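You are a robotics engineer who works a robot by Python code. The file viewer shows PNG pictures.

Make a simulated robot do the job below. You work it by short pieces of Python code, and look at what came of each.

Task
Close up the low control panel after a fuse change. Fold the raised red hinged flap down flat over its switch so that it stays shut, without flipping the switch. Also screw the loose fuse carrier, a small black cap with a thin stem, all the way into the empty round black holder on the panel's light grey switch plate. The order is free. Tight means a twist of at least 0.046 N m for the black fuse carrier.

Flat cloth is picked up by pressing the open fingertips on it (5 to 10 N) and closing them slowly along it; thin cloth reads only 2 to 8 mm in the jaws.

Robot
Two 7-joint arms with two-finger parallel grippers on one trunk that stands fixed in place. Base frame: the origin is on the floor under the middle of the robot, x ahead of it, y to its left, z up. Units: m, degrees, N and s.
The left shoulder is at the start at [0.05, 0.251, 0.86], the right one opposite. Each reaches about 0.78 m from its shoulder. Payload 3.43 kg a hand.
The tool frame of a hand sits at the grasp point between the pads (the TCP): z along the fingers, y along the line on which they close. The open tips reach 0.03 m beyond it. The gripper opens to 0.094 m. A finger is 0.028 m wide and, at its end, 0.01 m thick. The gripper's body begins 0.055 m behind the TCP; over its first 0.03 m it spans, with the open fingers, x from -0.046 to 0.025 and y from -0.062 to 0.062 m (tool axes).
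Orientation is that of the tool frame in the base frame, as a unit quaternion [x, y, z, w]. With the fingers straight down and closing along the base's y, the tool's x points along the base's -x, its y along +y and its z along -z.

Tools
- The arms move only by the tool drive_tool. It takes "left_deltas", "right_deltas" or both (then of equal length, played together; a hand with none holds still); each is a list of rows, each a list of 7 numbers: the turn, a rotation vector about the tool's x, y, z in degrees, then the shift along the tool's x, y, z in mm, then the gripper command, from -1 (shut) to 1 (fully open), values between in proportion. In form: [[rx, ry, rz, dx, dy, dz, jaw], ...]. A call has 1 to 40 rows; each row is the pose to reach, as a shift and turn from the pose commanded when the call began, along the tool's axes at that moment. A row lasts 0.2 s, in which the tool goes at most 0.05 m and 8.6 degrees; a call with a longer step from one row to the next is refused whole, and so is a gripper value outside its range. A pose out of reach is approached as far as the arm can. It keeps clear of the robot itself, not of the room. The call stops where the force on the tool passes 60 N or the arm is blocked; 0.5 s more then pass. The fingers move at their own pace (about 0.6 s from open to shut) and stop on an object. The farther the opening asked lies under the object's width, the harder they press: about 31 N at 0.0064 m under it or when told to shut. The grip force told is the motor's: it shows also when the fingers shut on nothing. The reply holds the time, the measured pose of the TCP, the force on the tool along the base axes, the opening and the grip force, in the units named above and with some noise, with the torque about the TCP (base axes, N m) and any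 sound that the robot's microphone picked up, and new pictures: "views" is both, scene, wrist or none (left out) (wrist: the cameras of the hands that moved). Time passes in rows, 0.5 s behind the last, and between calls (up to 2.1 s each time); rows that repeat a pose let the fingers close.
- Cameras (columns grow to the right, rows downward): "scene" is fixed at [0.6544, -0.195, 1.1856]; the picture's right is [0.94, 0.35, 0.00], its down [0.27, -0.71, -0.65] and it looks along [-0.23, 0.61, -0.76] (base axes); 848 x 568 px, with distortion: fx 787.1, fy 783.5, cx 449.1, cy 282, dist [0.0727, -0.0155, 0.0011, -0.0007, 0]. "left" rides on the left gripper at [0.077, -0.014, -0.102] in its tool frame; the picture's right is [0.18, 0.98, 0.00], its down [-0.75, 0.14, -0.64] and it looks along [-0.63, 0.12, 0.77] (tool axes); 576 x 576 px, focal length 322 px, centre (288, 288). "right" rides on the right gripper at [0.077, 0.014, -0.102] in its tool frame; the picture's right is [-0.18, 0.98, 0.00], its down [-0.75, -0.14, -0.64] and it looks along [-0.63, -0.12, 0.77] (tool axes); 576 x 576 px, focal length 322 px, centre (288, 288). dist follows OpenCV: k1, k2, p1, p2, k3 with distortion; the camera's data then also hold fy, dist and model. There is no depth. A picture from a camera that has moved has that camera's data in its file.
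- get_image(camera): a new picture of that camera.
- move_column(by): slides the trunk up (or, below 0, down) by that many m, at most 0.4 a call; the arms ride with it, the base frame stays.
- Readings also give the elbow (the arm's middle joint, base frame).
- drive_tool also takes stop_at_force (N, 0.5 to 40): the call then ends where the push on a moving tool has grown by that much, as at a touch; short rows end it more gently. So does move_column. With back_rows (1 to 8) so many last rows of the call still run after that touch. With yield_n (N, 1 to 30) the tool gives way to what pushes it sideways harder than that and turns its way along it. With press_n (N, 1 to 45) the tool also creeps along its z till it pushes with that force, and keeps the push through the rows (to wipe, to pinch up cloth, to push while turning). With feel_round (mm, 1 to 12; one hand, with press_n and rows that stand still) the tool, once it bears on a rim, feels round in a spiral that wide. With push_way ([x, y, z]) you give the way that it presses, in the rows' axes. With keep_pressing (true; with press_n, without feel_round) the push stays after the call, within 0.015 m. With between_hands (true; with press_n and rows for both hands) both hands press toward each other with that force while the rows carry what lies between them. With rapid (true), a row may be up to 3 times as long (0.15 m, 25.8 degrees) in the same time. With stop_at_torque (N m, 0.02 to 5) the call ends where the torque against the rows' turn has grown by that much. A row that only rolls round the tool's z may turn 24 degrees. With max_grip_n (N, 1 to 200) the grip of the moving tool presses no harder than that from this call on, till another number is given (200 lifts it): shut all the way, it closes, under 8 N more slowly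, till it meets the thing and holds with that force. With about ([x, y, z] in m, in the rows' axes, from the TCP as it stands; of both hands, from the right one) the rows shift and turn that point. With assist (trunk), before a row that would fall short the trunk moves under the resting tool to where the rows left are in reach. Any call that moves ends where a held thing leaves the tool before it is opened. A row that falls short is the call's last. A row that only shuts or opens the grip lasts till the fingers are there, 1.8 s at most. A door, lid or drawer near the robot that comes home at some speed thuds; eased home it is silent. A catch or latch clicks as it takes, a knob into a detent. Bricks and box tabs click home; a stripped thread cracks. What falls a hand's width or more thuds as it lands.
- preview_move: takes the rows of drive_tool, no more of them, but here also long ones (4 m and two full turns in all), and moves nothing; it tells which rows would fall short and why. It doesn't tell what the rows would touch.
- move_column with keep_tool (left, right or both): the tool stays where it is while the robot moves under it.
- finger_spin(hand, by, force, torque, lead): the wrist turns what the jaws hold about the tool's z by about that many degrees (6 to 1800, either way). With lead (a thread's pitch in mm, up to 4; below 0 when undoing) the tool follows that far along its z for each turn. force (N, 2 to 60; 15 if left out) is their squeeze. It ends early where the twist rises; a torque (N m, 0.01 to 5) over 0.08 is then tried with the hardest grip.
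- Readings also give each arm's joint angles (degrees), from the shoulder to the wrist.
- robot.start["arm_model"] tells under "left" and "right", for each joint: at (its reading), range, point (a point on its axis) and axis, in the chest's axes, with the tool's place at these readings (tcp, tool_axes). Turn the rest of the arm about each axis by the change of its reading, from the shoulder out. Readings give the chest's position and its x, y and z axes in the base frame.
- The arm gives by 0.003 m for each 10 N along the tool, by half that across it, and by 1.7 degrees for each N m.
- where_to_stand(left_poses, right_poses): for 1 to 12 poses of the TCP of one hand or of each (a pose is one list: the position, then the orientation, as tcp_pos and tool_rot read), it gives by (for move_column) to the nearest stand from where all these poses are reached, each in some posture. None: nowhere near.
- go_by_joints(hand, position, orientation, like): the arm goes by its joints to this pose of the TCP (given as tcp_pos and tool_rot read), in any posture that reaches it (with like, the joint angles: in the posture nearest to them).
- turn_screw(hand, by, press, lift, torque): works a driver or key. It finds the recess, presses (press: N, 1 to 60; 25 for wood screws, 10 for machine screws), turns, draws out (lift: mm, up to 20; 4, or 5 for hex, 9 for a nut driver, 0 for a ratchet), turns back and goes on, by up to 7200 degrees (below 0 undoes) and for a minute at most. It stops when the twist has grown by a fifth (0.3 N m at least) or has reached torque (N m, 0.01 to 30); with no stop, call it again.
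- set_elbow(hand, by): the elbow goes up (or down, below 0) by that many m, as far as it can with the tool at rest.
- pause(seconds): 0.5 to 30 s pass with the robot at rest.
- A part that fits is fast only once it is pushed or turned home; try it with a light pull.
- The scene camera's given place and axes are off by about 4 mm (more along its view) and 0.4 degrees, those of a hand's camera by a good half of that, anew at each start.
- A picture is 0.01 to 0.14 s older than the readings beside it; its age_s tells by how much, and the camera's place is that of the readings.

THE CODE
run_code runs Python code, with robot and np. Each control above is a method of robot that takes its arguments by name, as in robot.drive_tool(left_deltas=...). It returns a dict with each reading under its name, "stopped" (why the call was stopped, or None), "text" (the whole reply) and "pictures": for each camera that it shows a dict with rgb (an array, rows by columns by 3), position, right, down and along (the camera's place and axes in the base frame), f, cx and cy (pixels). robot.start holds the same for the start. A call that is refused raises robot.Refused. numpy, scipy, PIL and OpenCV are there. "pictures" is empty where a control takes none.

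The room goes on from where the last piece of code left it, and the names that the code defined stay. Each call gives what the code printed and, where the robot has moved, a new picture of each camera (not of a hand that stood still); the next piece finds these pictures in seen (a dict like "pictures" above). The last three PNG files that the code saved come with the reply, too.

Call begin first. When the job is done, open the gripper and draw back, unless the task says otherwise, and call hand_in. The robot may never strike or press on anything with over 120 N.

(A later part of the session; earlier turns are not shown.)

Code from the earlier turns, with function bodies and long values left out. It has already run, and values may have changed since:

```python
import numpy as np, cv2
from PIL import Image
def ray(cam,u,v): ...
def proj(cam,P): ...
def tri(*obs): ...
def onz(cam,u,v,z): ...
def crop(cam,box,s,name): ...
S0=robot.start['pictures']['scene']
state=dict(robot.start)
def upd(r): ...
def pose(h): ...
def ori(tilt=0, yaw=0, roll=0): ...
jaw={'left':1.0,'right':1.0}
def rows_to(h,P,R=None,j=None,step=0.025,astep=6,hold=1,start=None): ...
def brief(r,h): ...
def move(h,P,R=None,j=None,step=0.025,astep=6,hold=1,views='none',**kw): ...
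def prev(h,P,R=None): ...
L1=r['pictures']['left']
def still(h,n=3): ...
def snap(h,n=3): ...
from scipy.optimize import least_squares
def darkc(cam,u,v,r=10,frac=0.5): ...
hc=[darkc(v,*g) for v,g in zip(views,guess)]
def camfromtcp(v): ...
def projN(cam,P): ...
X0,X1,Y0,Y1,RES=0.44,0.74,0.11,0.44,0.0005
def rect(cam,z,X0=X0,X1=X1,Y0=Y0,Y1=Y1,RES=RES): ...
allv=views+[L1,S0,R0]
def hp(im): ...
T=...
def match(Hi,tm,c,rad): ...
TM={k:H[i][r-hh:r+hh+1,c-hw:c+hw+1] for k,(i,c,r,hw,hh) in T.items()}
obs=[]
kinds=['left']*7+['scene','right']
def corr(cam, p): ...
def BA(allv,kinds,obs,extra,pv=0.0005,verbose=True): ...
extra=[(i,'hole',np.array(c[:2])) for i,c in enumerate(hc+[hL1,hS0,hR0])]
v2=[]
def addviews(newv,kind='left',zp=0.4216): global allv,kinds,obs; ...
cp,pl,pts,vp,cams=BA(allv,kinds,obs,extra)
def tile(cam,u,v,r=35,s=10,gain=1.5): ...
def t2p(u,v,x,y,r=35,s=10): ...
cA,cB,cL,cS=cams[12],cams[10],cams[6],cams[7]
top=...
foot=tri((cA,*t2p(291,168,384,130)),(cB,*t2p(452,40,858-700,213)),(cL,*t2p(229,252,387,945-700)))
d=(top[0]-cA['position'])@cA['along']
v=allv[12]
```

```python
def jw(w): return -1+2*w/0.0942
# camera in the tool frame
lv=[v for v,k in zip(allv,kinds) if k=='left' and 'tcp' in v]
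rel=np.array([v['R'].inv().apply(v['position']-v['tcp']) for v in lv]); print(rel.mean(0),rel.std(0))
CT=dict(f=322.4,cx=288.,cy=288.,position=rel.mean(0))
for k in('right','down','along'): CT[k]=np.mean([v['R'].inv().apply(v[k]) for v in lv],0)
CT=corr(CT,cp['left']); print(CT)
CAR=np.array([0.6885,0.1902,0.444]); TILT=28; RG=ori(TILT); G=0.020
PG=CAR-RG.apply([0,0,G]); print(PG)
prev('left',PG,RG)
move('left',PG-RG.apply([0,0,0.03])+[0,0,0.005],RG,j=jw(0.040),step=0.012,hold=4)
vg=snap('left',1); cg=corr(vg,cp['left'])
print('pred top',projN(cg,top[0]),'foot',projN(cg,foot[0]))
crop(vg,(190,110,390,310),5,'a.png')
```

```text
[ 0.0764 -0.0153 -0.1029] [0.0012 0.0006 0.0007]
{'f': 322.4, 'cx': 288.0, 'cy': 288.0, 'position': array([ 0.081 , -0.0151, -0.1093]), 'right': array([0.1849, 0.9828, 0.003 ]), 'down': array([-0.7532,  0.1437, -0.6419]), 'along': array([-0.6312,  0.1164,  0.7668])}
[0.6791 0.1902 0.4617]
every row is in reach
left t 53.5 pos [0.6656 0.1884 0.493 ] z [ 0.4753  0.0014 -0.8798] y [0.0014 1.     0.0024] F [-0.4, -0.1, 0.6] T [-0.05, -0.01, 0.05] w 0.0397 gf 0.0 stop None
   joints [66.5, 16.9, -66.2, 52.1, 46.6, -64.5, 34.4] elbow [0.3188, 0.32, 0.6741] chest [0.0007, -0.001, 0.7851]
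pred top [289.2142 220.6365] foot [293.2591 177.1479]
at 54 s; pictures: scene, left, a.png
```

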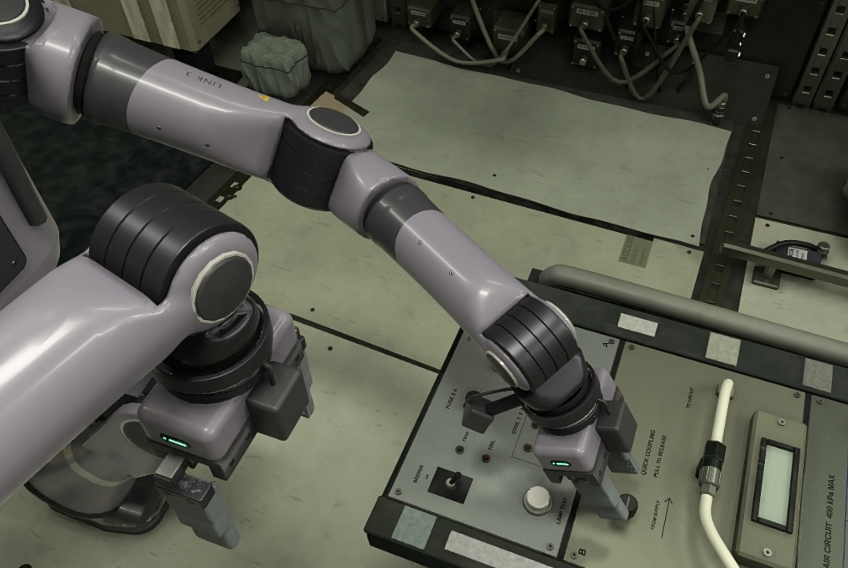

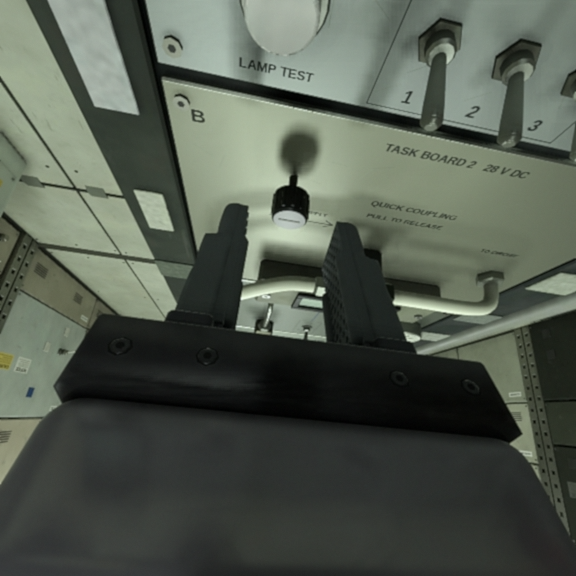

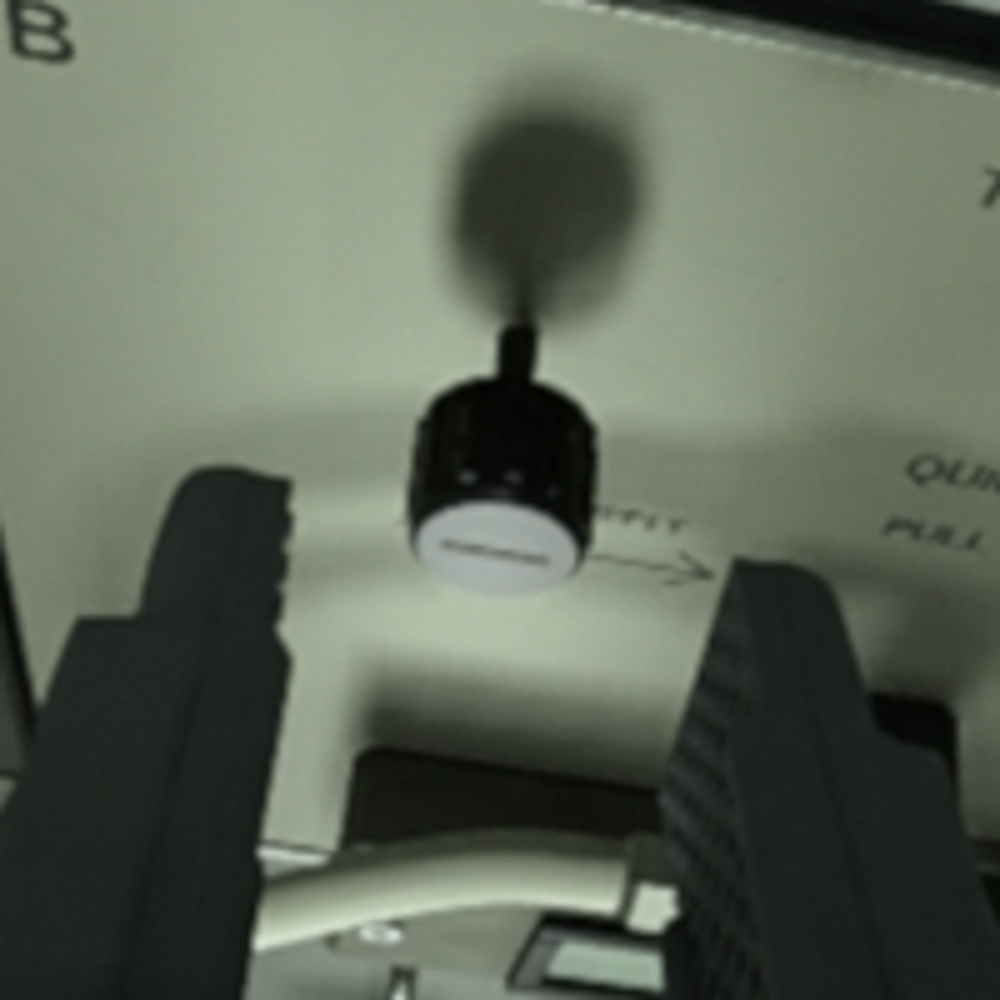

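```python
def shift(c,d):
    c=dict(c);c['position']=c['position']+np.array(d);return c
dw=(0.0942-0.0397)/2
tl=tri((CT,247.6,205.6),(shift(CT,[0,dw,0]),150+193/5-.4,170+127/5-.4));tr=tri((CT,337.0,221.6),(shift(CT,[0,-dw,0]),150+1208/5-.4,170+308/5-.4))
print(tl,tr)
def locate(cam_tool,uvtop,uvfoot,Rt,hgt=0.0294):
    # carrier upright: top and foot rays, in the tool frame
    up=Rt.inv().apply([0,0,1])
    return tri((shift(cam_tool,-up*hgt),*uvtop),(cam_tool,*uvfoot))
ft=locate(CT,(288.8,220.0),(190+518/5-.4,110+333/5-.4),vg['R']); print('foot in tool',ft)
print('model',vg['R'].inv().apply(foot[0]-vg['tcp']))
print('cam offset this view',vg['R'].inv().apply(cg['position']-vg['tcp'])-CT['position'])
```

```text
(array([ 0.0115, -0.0217,  0.0309]), [array([ 0. , -0.1]), array([-0. ,  0.1])]) (array([0.0124, 0.021 , 0.0284]), [array([-0. ,  0.1]), array([ 0. , -0.1])])
foot in tool (array([ 0.014 , -0.    ,  0.0715]), [array([-0.1, -0. ]), array([0.1, 0. ])])
model [0.0135 0.0014 0.0733]
cam offset this view [0.0001 0.0009 0.0007]
at 54 s; pictures: none, as the robot has not moved
```

```python
def rel(h,d,rv=(0,0,0),n=5,j=None,hold=2,views='none',**kw):
    if j is None: j=jaw[h]
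    jaw[h]=j
    rows=[[float(a*(i+1)/n) for a in rv]+[float(a*(i+1)/n) for a in d]+[float(j)] for i in range(n)]
    rows+=[rows[-1]]*hold
    r=upd(robot.drive_tool(**{h+'_deltas':rows},views=views,**kw)); brief(r,h); return r
rel('left',[3.1,0.6,32],n=8,j=jw(0.034))
vg=snap('left',1); cg=corr(vg,cp['left'])
print('pred top',projN(cg,top[0]),'foot',projN(cg,foot[0]))
up=vg['R'].inv().apply([0,0,1]); want=np.array([0,-0.0003,0.021])
print('wanted top',projN(CT,want+up*0.0075),'foot',projN(CT,want-up*0.022))
crop(vg,(220,170,370,320),7,'a.png')
```

```text
left t 56.1 pos [0.678  0.1893 0.4636] z [ 0.468   0.     -0.8837] y [0. 1. 0.] F [-0.2, -0.3, -0.4] T [-0.02, -0.03, 0.01] w 0.0341 gf 0.1 stop None
   joints [66.0, 11.8, -65.6, 40.2, 47.4, -58.7, 29.2] elbow [0.3249, 0.2913, 0.6758] chest [0.0007, -0.001, 0.7851]
pred top [282.5377 255.5625] foot [287.6734 204.3575]
wanted top [286.5412 258.7875] foot [291.905  206.5696]
at 57 s; pictures: scene, left, a.png
```

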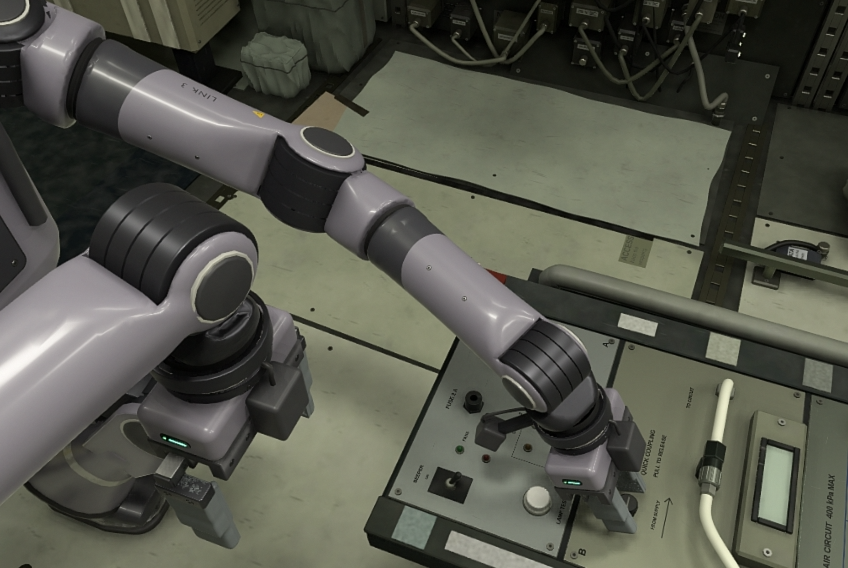

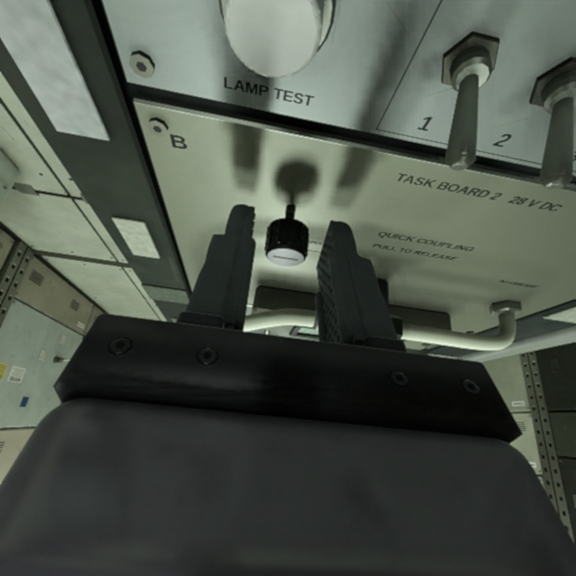

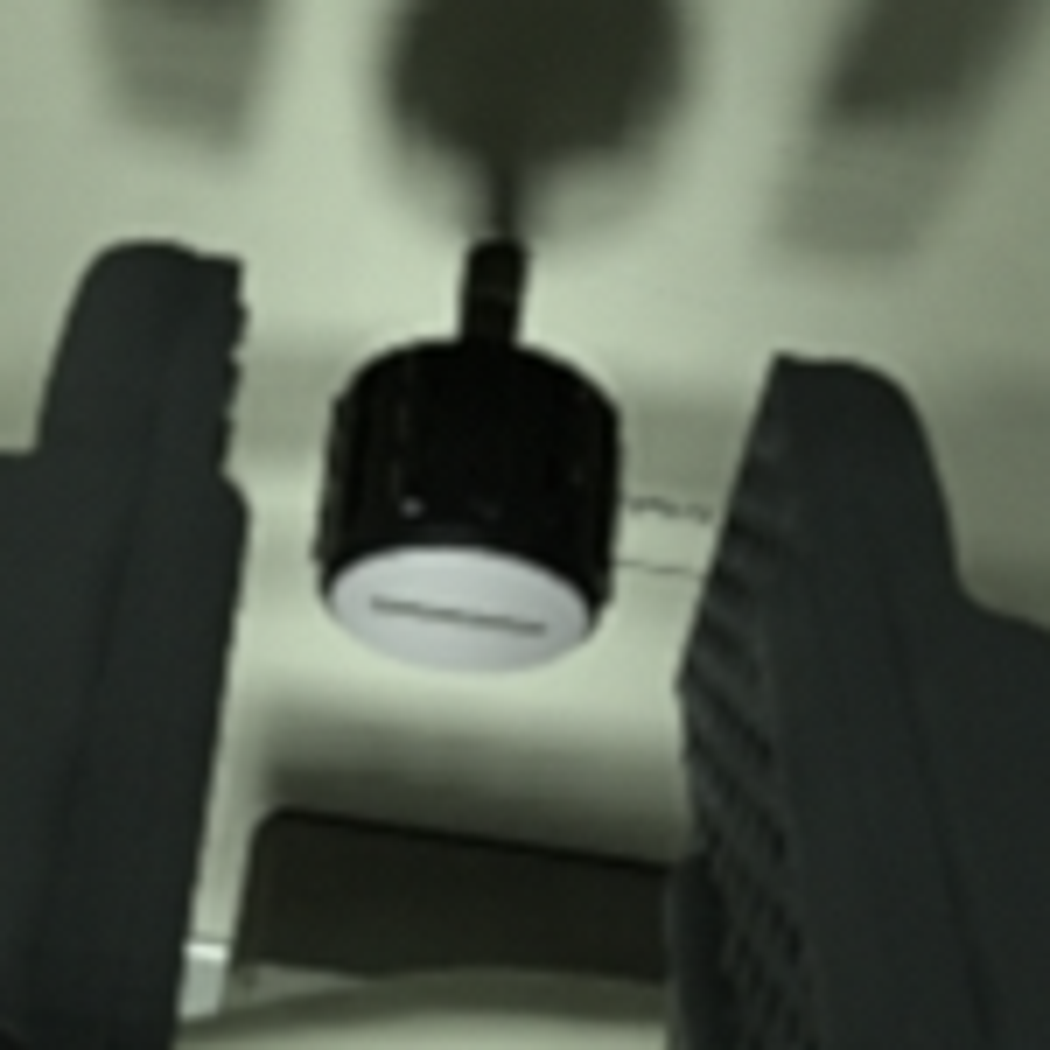

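```python
rel('left',[0.3,-0.5,0.8],n=2)
r=rel('left',[0,0,0],n=1,j=-1,hold=10,max_grip_n=5); print(r['text'])
vg=snap('left',1); crop(vg,(220,170,370,320),7,'a.png')
```

```text
left t 57.5 pos [0.6786 0.1893 0.4638] z [ 0.468   0.     -0.8837] y [0. 1. 0.] F [0.1, 0.0, 0.7] T [0.0, -0.02, -0.02] w 0.0341 gf 0.1 stop None
   joints [66.0, 11.6, -65.6, 39.7, 47.3, -58.6, 29.1] elbow [0.3224, 0.2928, 0.6757] chest [0.0007, -0.001, 0.7851]
left t 61.3 pos [0.6787 0.1892 0.4638] z [ 0.468   0.     -0.8837] y [0. 1. 0.] F [-0.4, 0.4, 0.1] T [-0.01, -0.04, -0.02] w 0.0192 gf 3.6 stop None
   joints [66.0, 11.6, -65.6, 39.7, 47.3, -58.6, 29.2] elbow [0.3224, 0.2928, 0.6757] chest [0.0007, -0.001, 0.7851]
t: 61.3
left_tcp_pos: [0.6787, 0.1892, 0.4638]
left_tool_rot: [0.0, 0.97, 0.0, 0.241]
left_wrist_force: [-0.4, 0.4, 0.1]
left_mean force: [0.2, -0.01, -0.02]
left_wrist_torque: [-0.01, -0.04, -0.02]
left_grip_width: 0.0192
left_gripper_force: 3.6
left_joint angles: [66.0, 11.6, -65.6, 39.7, 47.3, -58.6, 29.2]
left_elbow: [0.3224, 0.2928, 0.6757]
right_tcp_pos: [0.4293, 0.0068, 0.7057]
right_tool_rot: [0.0, 1.0, 0.0, 0.0]
right_wrist_force: [0.6, 0.7, -0.1]
right_mean force: [0.07, 0.1, -0.06]
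right_wrist_torque: [0.01, 0.0, 0.0]
right_grip_width: 0.0942
right_gripper_force: 0.1
right_joint angles: [106.5, 6.7, -90.4, 80.8, -74.0, 94.0, -105.3]
right_elbow: [0.3367, -0.2672, 0.8702]
left joints allow a turn about the tool's z of: [210.0, -150.0]
trunk travel left (down, up): [-0.001, 0.431]
chest position: [0.0007, -0.001, 0.7851]
chest axes: [[1.0, 0.0, 0.0], [0.0, 1.0, 0.0], [0.0, 0.0, 1.0]]
at 62 s; pictures: scene, left, a.png
```

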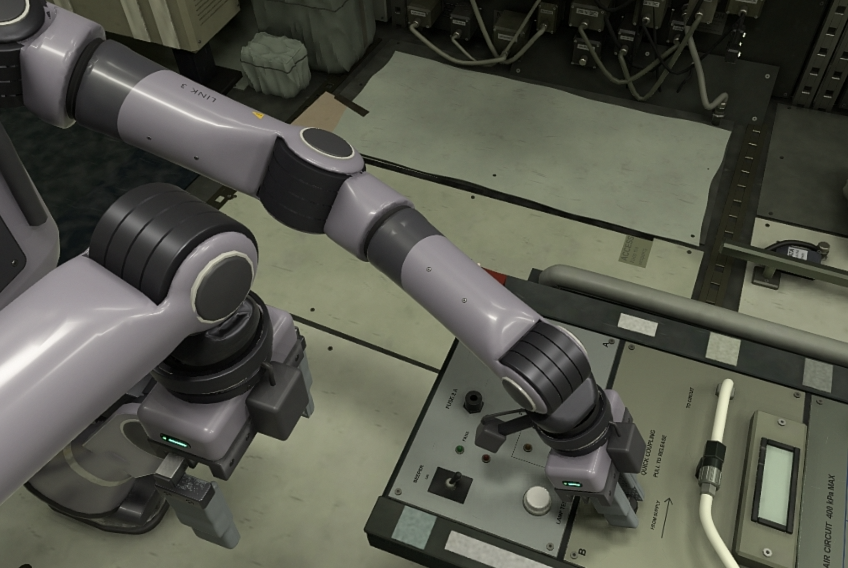

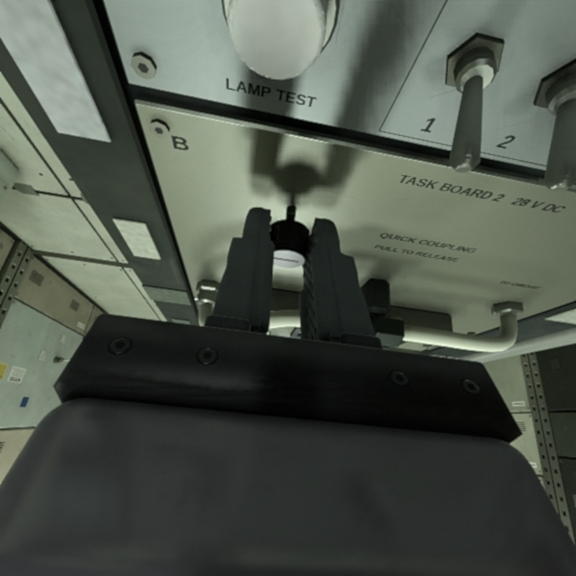

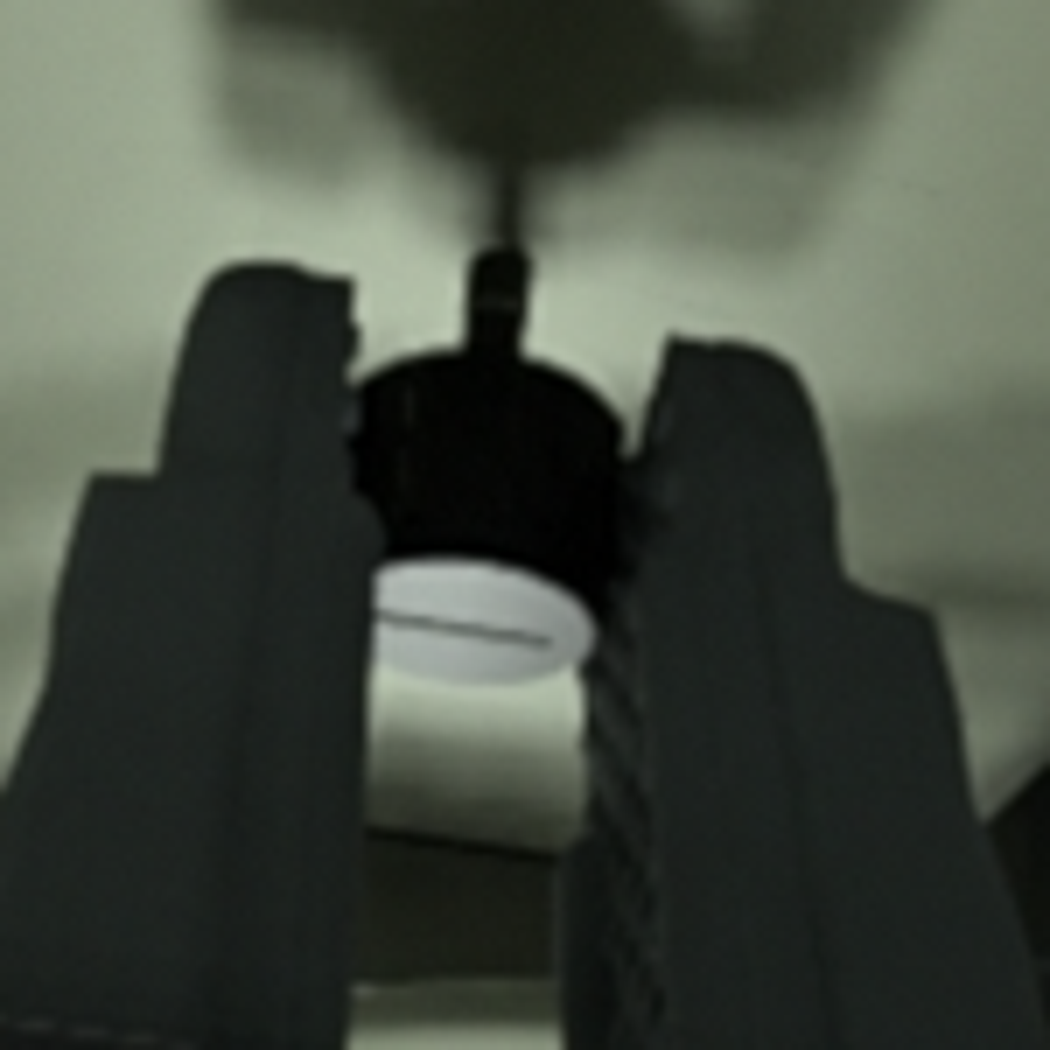

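```python
r=rel('left',[0,0,0],n=1,j=-1,hold=4,max_grip_n=20)
vG=snap('left',1); cG=corr(vG,cp['left'])
pG,RGm=vG['tcp'],vG['R']
footT=RGm.inv().apply(foot[0]-pG); print('foot in tool',footT, 'via cam', CT['position']+RGm.inv().apply(foot[0]-cG['position']))
move('left',pG+[-0.003,0,0.015],RG,step=0.005)
move('left',pG+[-0.015,0,0.065],RG,step=0.015)
HOLE=pts['hole'].copy()
Pt=pG+(HOLE-foot[0])
move('left',Pt+[0,0,0.05],RG,step=0.02)
move('left',Pt+[0,0,0.012],RG,step=0.01,hold=3)
vh=snap('left',1); ch=corr(vh,cp['left'])
print('pred hole',projN(ch,HOLE))
crop(vh,(220,140,370,290),7,'a.png')
crop(vG,(220,140,370,290),7,'b.png')
```

```text
left t 62.9 pos [0.6787 0.1892 0.4638] z [ 0.468   0.     -0.8837] y [0. 1. 0.] F [0.7, -0.1, -0.4] T [0.0, 0.03, 0.01] w 0.0184 gf 16.7 stop None
   joints [66.0, 11.6, -65.6, 39.7, 47.3, -58.6, 29.1] elbow [0.3224, 0.2928, 0.6757] chest [0.0007, -0.001, 0.7851]
foot in tool [0.0108 0.0009 0.0415] via cam [0.009  0.0002 0.0399]
left t 64.5 pos [0.6747 0.188  0.4783] z [ 0.468   0.     -0.8837] y [0. 1. 0.] F [0.6, 1.0, 0.4] T [0.01, -0.04, -0.03] w 0.0184 gf 16.6 stop None
   joints [66.4, 13.6, -65.3, 44.4, 47.0, -61.4, 30.8] elbow [0.3221, 0.3035, 0.6741] chest [0.0007, -0.001, 0.7851]
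left t 65.8 pos [0.6624 0.192  0.5276] z [ 0.4749  0.0039 -0.8801] y [-0.001   1.      0.0039] F [-0.6, 0.1, -0.6] T [0.03, 0.0, -0.02] w 0.0184 gf 16.7 stop None
   joints [69.5, 19.4, -66.7, 56.9, 48.8, -68.9, 35.7] elbow [0.3213, 0.3332, 0.6909] chest [0.0007, -0.001, 0.7848]
left t 68.2 pos [0.496  0.2553 0.5288] z [ 0.4714  0.     -0.8819] y [0. 1. 0.] F [0.0, -0.4, -0.2] T [-0.03, 0.0, -0.06] w 0.0184 gf 16.2 stop None
   joints [55.7, 52.1, -64.5, 110.5, 47.3, -77.6, 54.6] elbow [0.2201, 0.4779, 0.6796] chest [0.0007, -0.001, 0.7851]
left t 69.7 pos [0.4941 0.2581 0.4927] z [ 0.4624 -0.0015 -0.8867] y [-0.0015  1.     -0.0024] F [-0.1, 0.7, -0.2] T [-0.01, -0.01, 0.01] w 0.0184 gf 16.3 stop None
   joints [51.8, 51.4, -66.0, 107.8, 44.1, -73.2, 54.6] elbow [0.2125, 0.4727, 0.6687] chest [0.0007, -0.001, 0.7851]
pred hole [294.9735 182.8179]
at 70 s; pictures: scene, left, a.png, b.png
```

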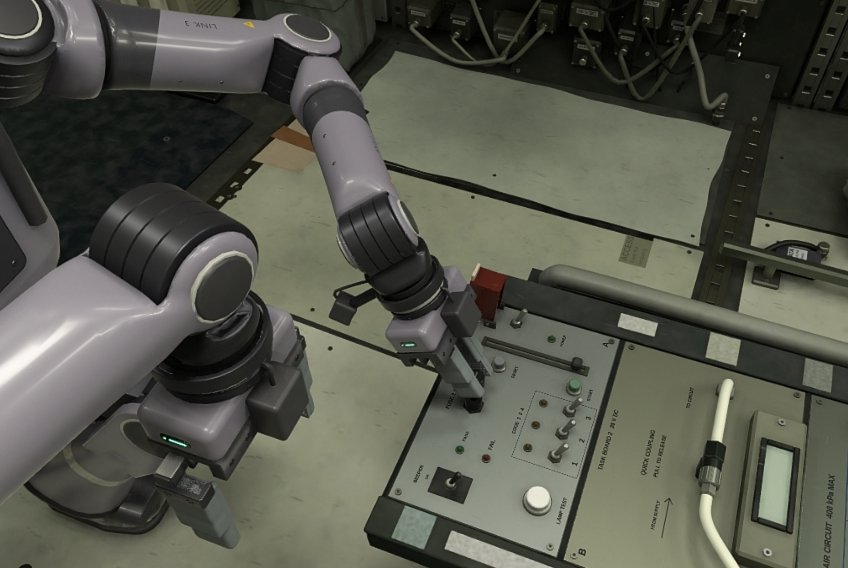

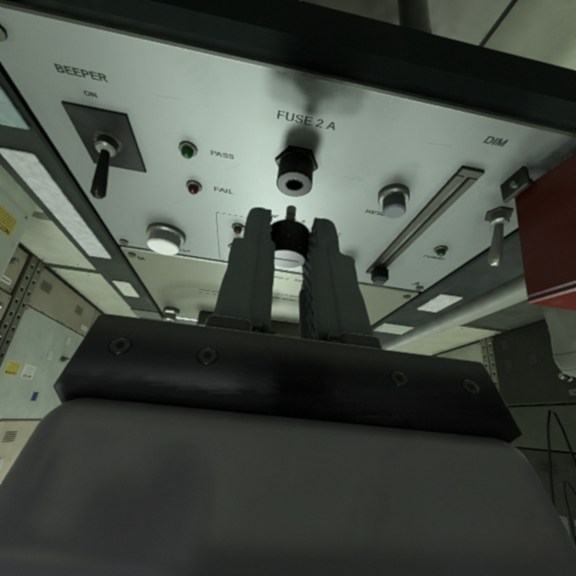

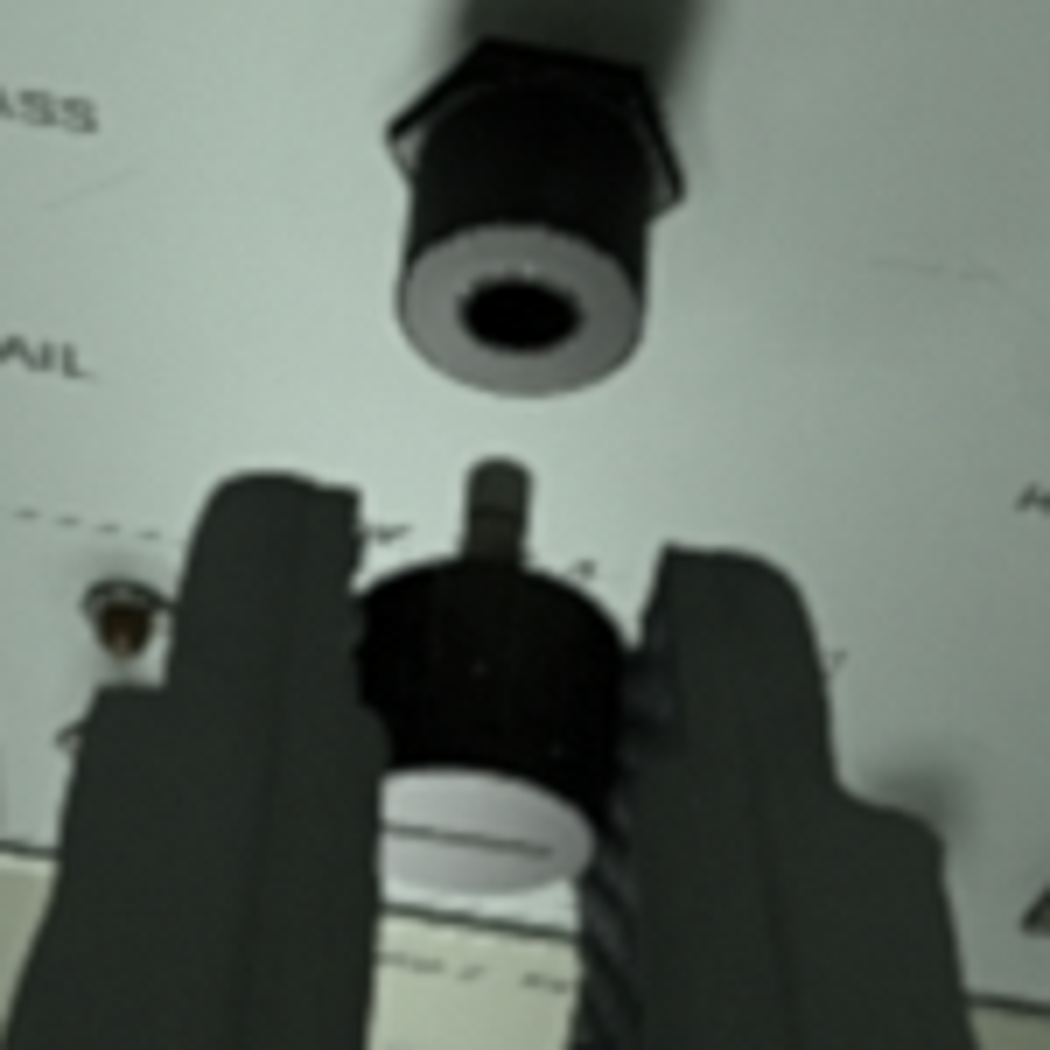

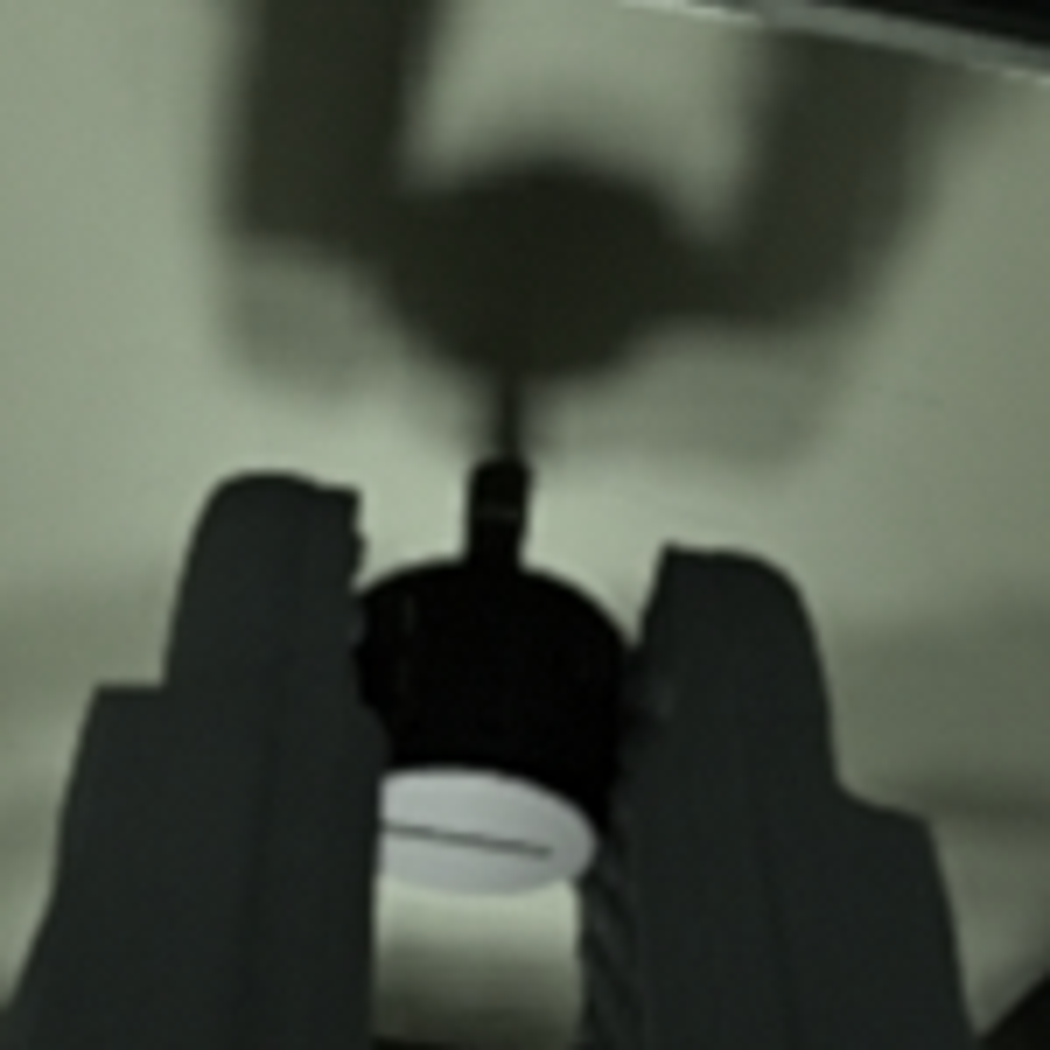

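```python
ZP=pl[0]
def localize(v,kind='left',extra_obs=(),verbose=True):
    c=corr(v,cp[kind]); 
    for it in range(2):
        Hh=hp(rect(c,ZP)); ob=[]
        for k in T:
            if k not in pts: continue
            cc=((pts[k][1]-Y0)/RES,(pts[k][0]-X0)/RES)
            uv=projN(c,pts[k])
            if not(5<uv[0]<570 and 5<uv[1]<570): continue
            p,s=match(Hh,TM[k],cc,12)
            if p is not None and s>0.72: ob.append((k,pts[k],projN(c,[X0+p[1]*RES,Y0+p[0]*RES,ZP])))
        ob+=list(extra_obs)
        c0=corr(v,cp[kind])
        f=lambda x:np.concatenate([(projN(corr(c0,x),P)-uv)/0.2 for _,P,uv in ob]+[x/np.array([.001]*3+[.002]*3)])
        s=least_squares(f,np.zeros(6),x_scale=0.001,loss='soft_l1',f_scale=2); c=corr(c0,s.x)
    if verbose: print([o[0] for o in ob],'corr mm',s.x[:3]*1000,'deg',np.degrees(s.x[3:]),'rms',np.sqrt(np.mean(s.fun[:-6]**2))*.2)
    return c
def Bm(c): return np.array([c['right'],c['down'],c['along']]).T
cGl=localize(vG,extra_obs=[('foot',foot[0],np.array([220+499/7-.43,140+476/7-.43]))])
footC=Bm(cGl).T@(foot[0]-cGl['position']); upC=Bm(cGl).T@np.array([0,0,1.])
print(footC,upC)
chl=localize(vh)
print('hole px',projN(chl,HOLE),(220+521/7-.43,140+314/7-.43))
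def where_foot(c):
    f_=c['position']+Bm(c)@footC; print('foot-hole mm',(f_-HOLE)*1000,'axis',Bm(c)@upC); return f_
where_foot(chl)
```

```text
['task', 'quick', 'pull', 'foot'] corr mm [1.0589 0.7566 0.1865] deg [-0.1236 -0.0249 -0.0613] rms 0.14714917504578448
[ 0.0015 -0.0402  0.1615] [-0.0885  0.9201 -0.3815]
['beeper', 'dim', 'pas', 'fail', 'reset', 'power', 'boxl'] corr mm [ 0.5281 -0.409   0.0281] deg [ 0.0898 -0.0273  0.0975] rms 0.065181059549593
hole px [293.9292 184.1363] (293.99857142857144, 184.42714285714285)
foot-hole mm [ 0.0927 -0.193  14.8822] axis [0.0059 0.0048 1.    ]
at 70 s; pictures: none, as the robot has not moved
```

```python
def relw(h,dw,**kw):
    p,R=pose(h); return rel(h,R.inv().apply(dw),**kw)
relw('left',[0,0,-13],n=6,stop_at_force=3)
vh=snap('left',1); chl=localize(vh); where_foot(chl)
crop(vh,(220,140,370,290),7,'a.png')
```

```text
left t 72.0 pos [0.4951 0.2588 0.4802] z [ 0.4624 -0.0015 -0.8867] y [-0.0015  1.     -0.0024] F [-0.1, -0.1, -0.3] T [-0.02, 0.0, 0.02] w 0.0184 gf 16.6 stop None
   joints [50.5, 51.0, -66.5, 106.8, 42.7, -71.7, 54.8] elbow [0.2117, 0.4718, 0.6633] chest [0.0007, -0.001, 0.7851]
['beeper', 'dim', 'pas', 'fail', 'reset', 'boxl'] corr mm [-0.4398  0.334   1.4544] deg [ 0.0103  0.0325 -0.0934] rms 0.1250072974470827
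foot-hole mm [-0.3253 -0.0348  2.4575] axis [0.0055 0.0048 1.    ]
at 73 s; pictures: scene, left, a.png
```

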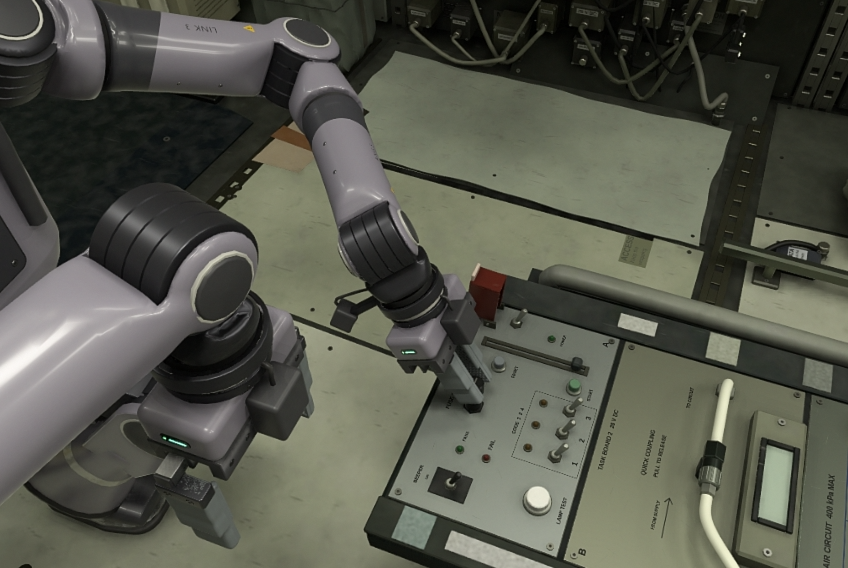

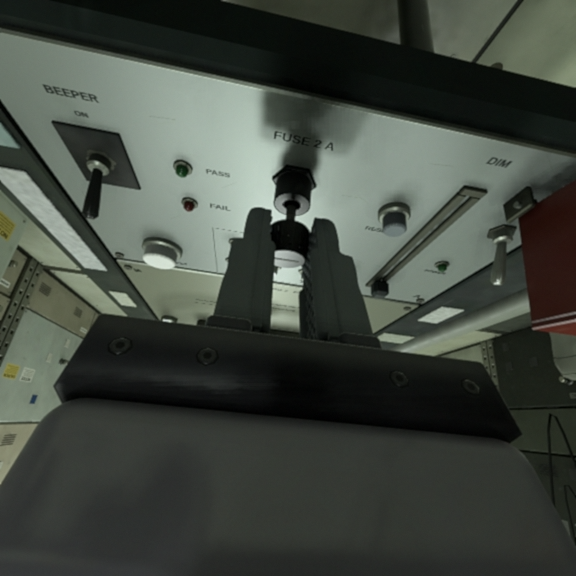

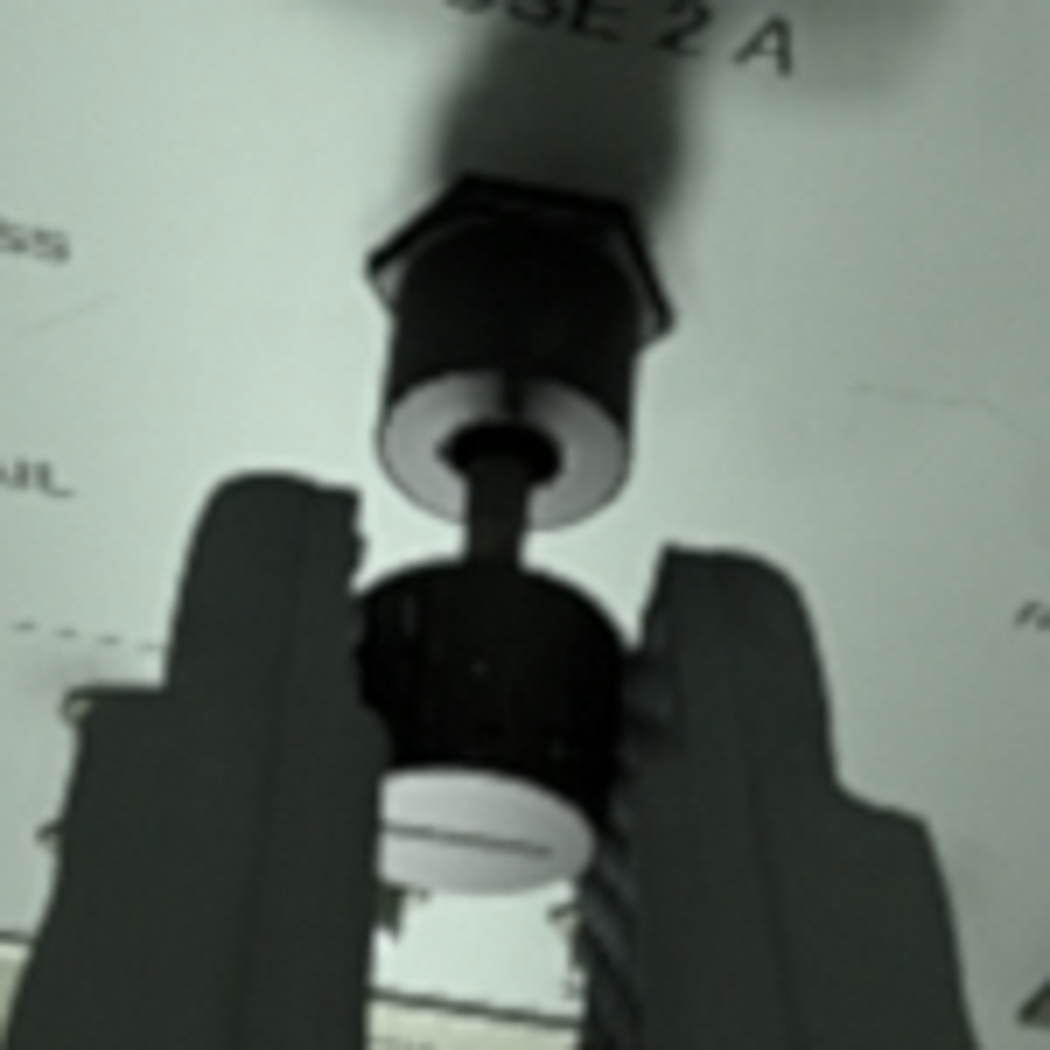

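```python
r=relw('left',[0.2,0,-18],n=24,stop_at_force=2.5,hold=0); print(r['text'])
vh=snap('left',2); print(state['left_mean force']); chl=localize(vh); where_foot(chl)
crop(vh,(220,140,370,290),7,'a.png')
```

```text
left t 76.8 pos [0.4931 0.2589 0.4668] z [ 0.4642 -0.0019 -0.8858] y [ 0.0005  1.     -0.0019] F [-1.2, -0.9, 0.5] T [0.05, -0.04, -0.03] w 0.0184 gf 16.6 stop stopped in row 19 (left hand): the force on the tool changed by as much as was asked; the commanded pose now lies on the row's line, as far along as the tool got
   joints [49.1, 50.5, -67.0, 105.6, 41.1, -70.0, 55.0] elbow [0.2065, 0.4694, 0.6563] chest [0.0007, -0.001, 0.7851]
t: 76.8
left_tcp_pos: [0.4931, 0.2589, 0.4668]
left_tool_rot: [0.0, 0.971, -0.001, 0.239]
left_wrist_force: [-1.2, -0.9, 0.5]
left_wrist_torque: [0.05, -0.04, -0.03]
left_grip_width: 0.0184
left_gripper_force: 16.6
left_joint angles: [49.1, 50.5, -67.0, 105.6, 41.1, -70.0, 55.0]
left_elbow: [0.2065, 0.4694, 0.6563]
right_tcp_pos: [0.4293, 0.0068, 0.7057]
right_tool_rot: [0.0, 1.0, 0.0, 0.0]
right_wrist_force: [0.3, 1.2, -0.5]
right_wrist_torque: [0.02, 0.04, 0.01]
right_grip_width: 0.0942
right_gripper_force: 0.0
right_joint angles: [106.5, 6.7, -90.4, 80.8, -74.0, 94.0, -105.3]
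right_elbow: [0.3367, -0.2672, 0.8702]
left joints allow a turn about the tool's z of: [260.0, -170.0]
trunk travel left (down, up): [-0.001, 0.431]
chest position: [0.0007, -0.001, 0.7851]
chest axes: [[1.0, 0.0, 0.0], [0.0, 1.0, 0.0], [0.0, 0.0, 1.0]]
stopped in row 19 (left hand): the force on the tool changed by as much as was asked; the commanded pose now lies on the row's line, as far along as the tool got
[-3.06, -0.44, 0.08]
['beeper', 'dim', 'pas', 'fail', 'boxl'] corr mm [-0.4786  0.6902  1.2104] deg [-0.0697  0.0185 -0.1417] rms 0.11810181555089594
foot-hole mm [ -0.5167  -0.1093 -11.319 ] axis [0.0057 0.0041 1.    ]
at 78 s; pictures: scene, left, a.png
```

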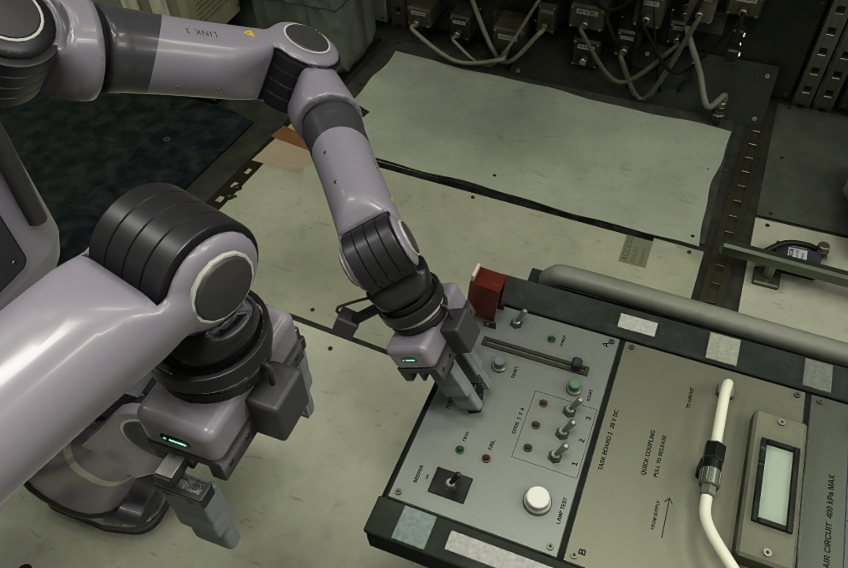

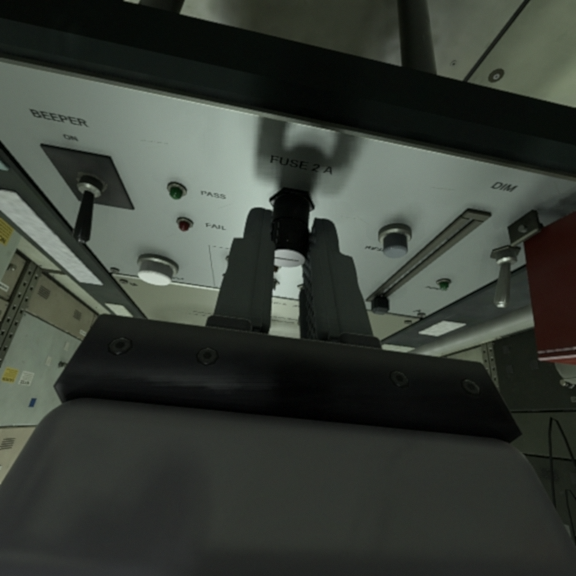

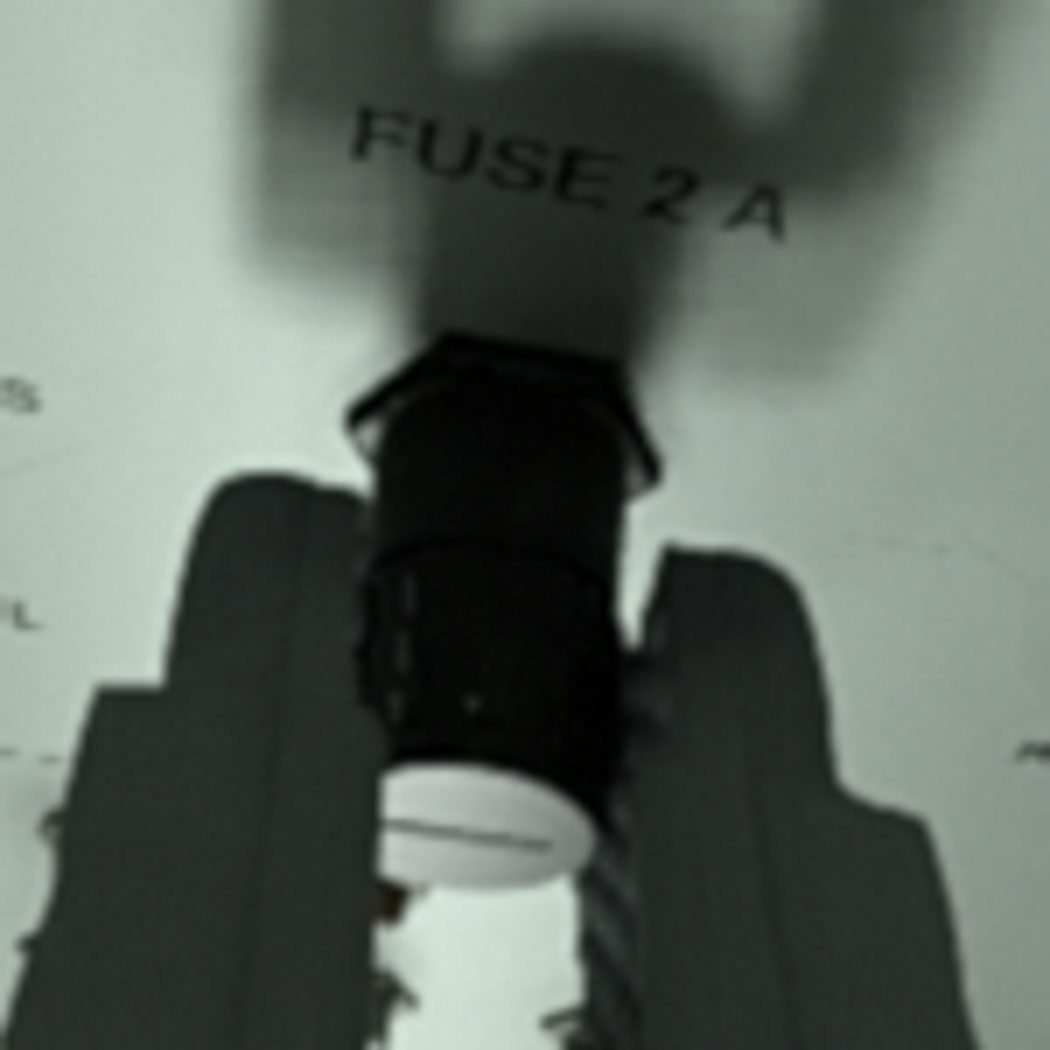

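```python
def mf(h='left',s=1.0):
    r=upd(robot.pause(seconds=s)); print('  F',r[h+'_mean force'],'pos',r[h+'_tcp_pos'],'T',r[h+'_wrist_torque']); return np.array(r[h+'_mean force'])
relw('left',[-0.5,-0.1,0],n=2); mf()
r=relw('left',[0,0,-2.5],n=8,stop_at_force=2.5,hold=0); mf()
vh=snap('left',1); chl=localize(vh); where_foot(chl)
crop(vh,(220,140,370,290),7,'a.png')
```

```text
left t 78.7 pos [0.4932 0.2589 0.4668] z [ 0.4624 -0.0039 -0.8866] y [ 0.001   1.     -0.0039] F [-2.4, -1.3, 0.7] T [0.04, -0.01, -0.01] w 0.0184 gf 16.5 stop None
   joints [49.2, 50.5, -67.0, 105.5, 41.3, -70.0, 54.9] elbow [0.2065, 0.4694, 0.6563] chest [0.0006, -0.001, 0.7851]
  F [-3.12, -0.6, 0.6] pos [0.4932, 0.2589, 0.4668] T [0.02, -0.02, 0.0]
left t 82.0 pos [0.4931 0.2589 0.4668] z [ 0.4642 -0.0015 -0.8858] y [-0.0015  1.     -0.0024] F [0.4, -0.4, 0.3] T [0.0, -0.07, 0.02] w 0.0184 gf 16.0 stop stopped in row 8 (left hand): the force on the tool changed by as much as was asked; the commanded pose now lies on the row's line, as far along as the tool got
   joints [49.1, 50.5, -66.9, 105.6, 41.1, -70.0, 55.0] elbow [0.2065, 0.4694, 0.6563] chest [0.0007, -0.001, 0.7851]
  F [-2.57, 0.81, 0.28] pos [0.4932, 0.2588, 0.4668] T [0.05, -0.01, 0.0]
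['beeper', 'dim', 'pas', 'fail', 'boxl'] corr mm [0.5446 0.244  0.8476] deg [ 0.0018 -0.0311  0.0133] rms 0.09518611355092077
foot-hole mm [ -0.5488  -0.2022 -11.3433] axis [0.008  0.0013 1.    ]
at 83 s; pictures: scene, a.png
```

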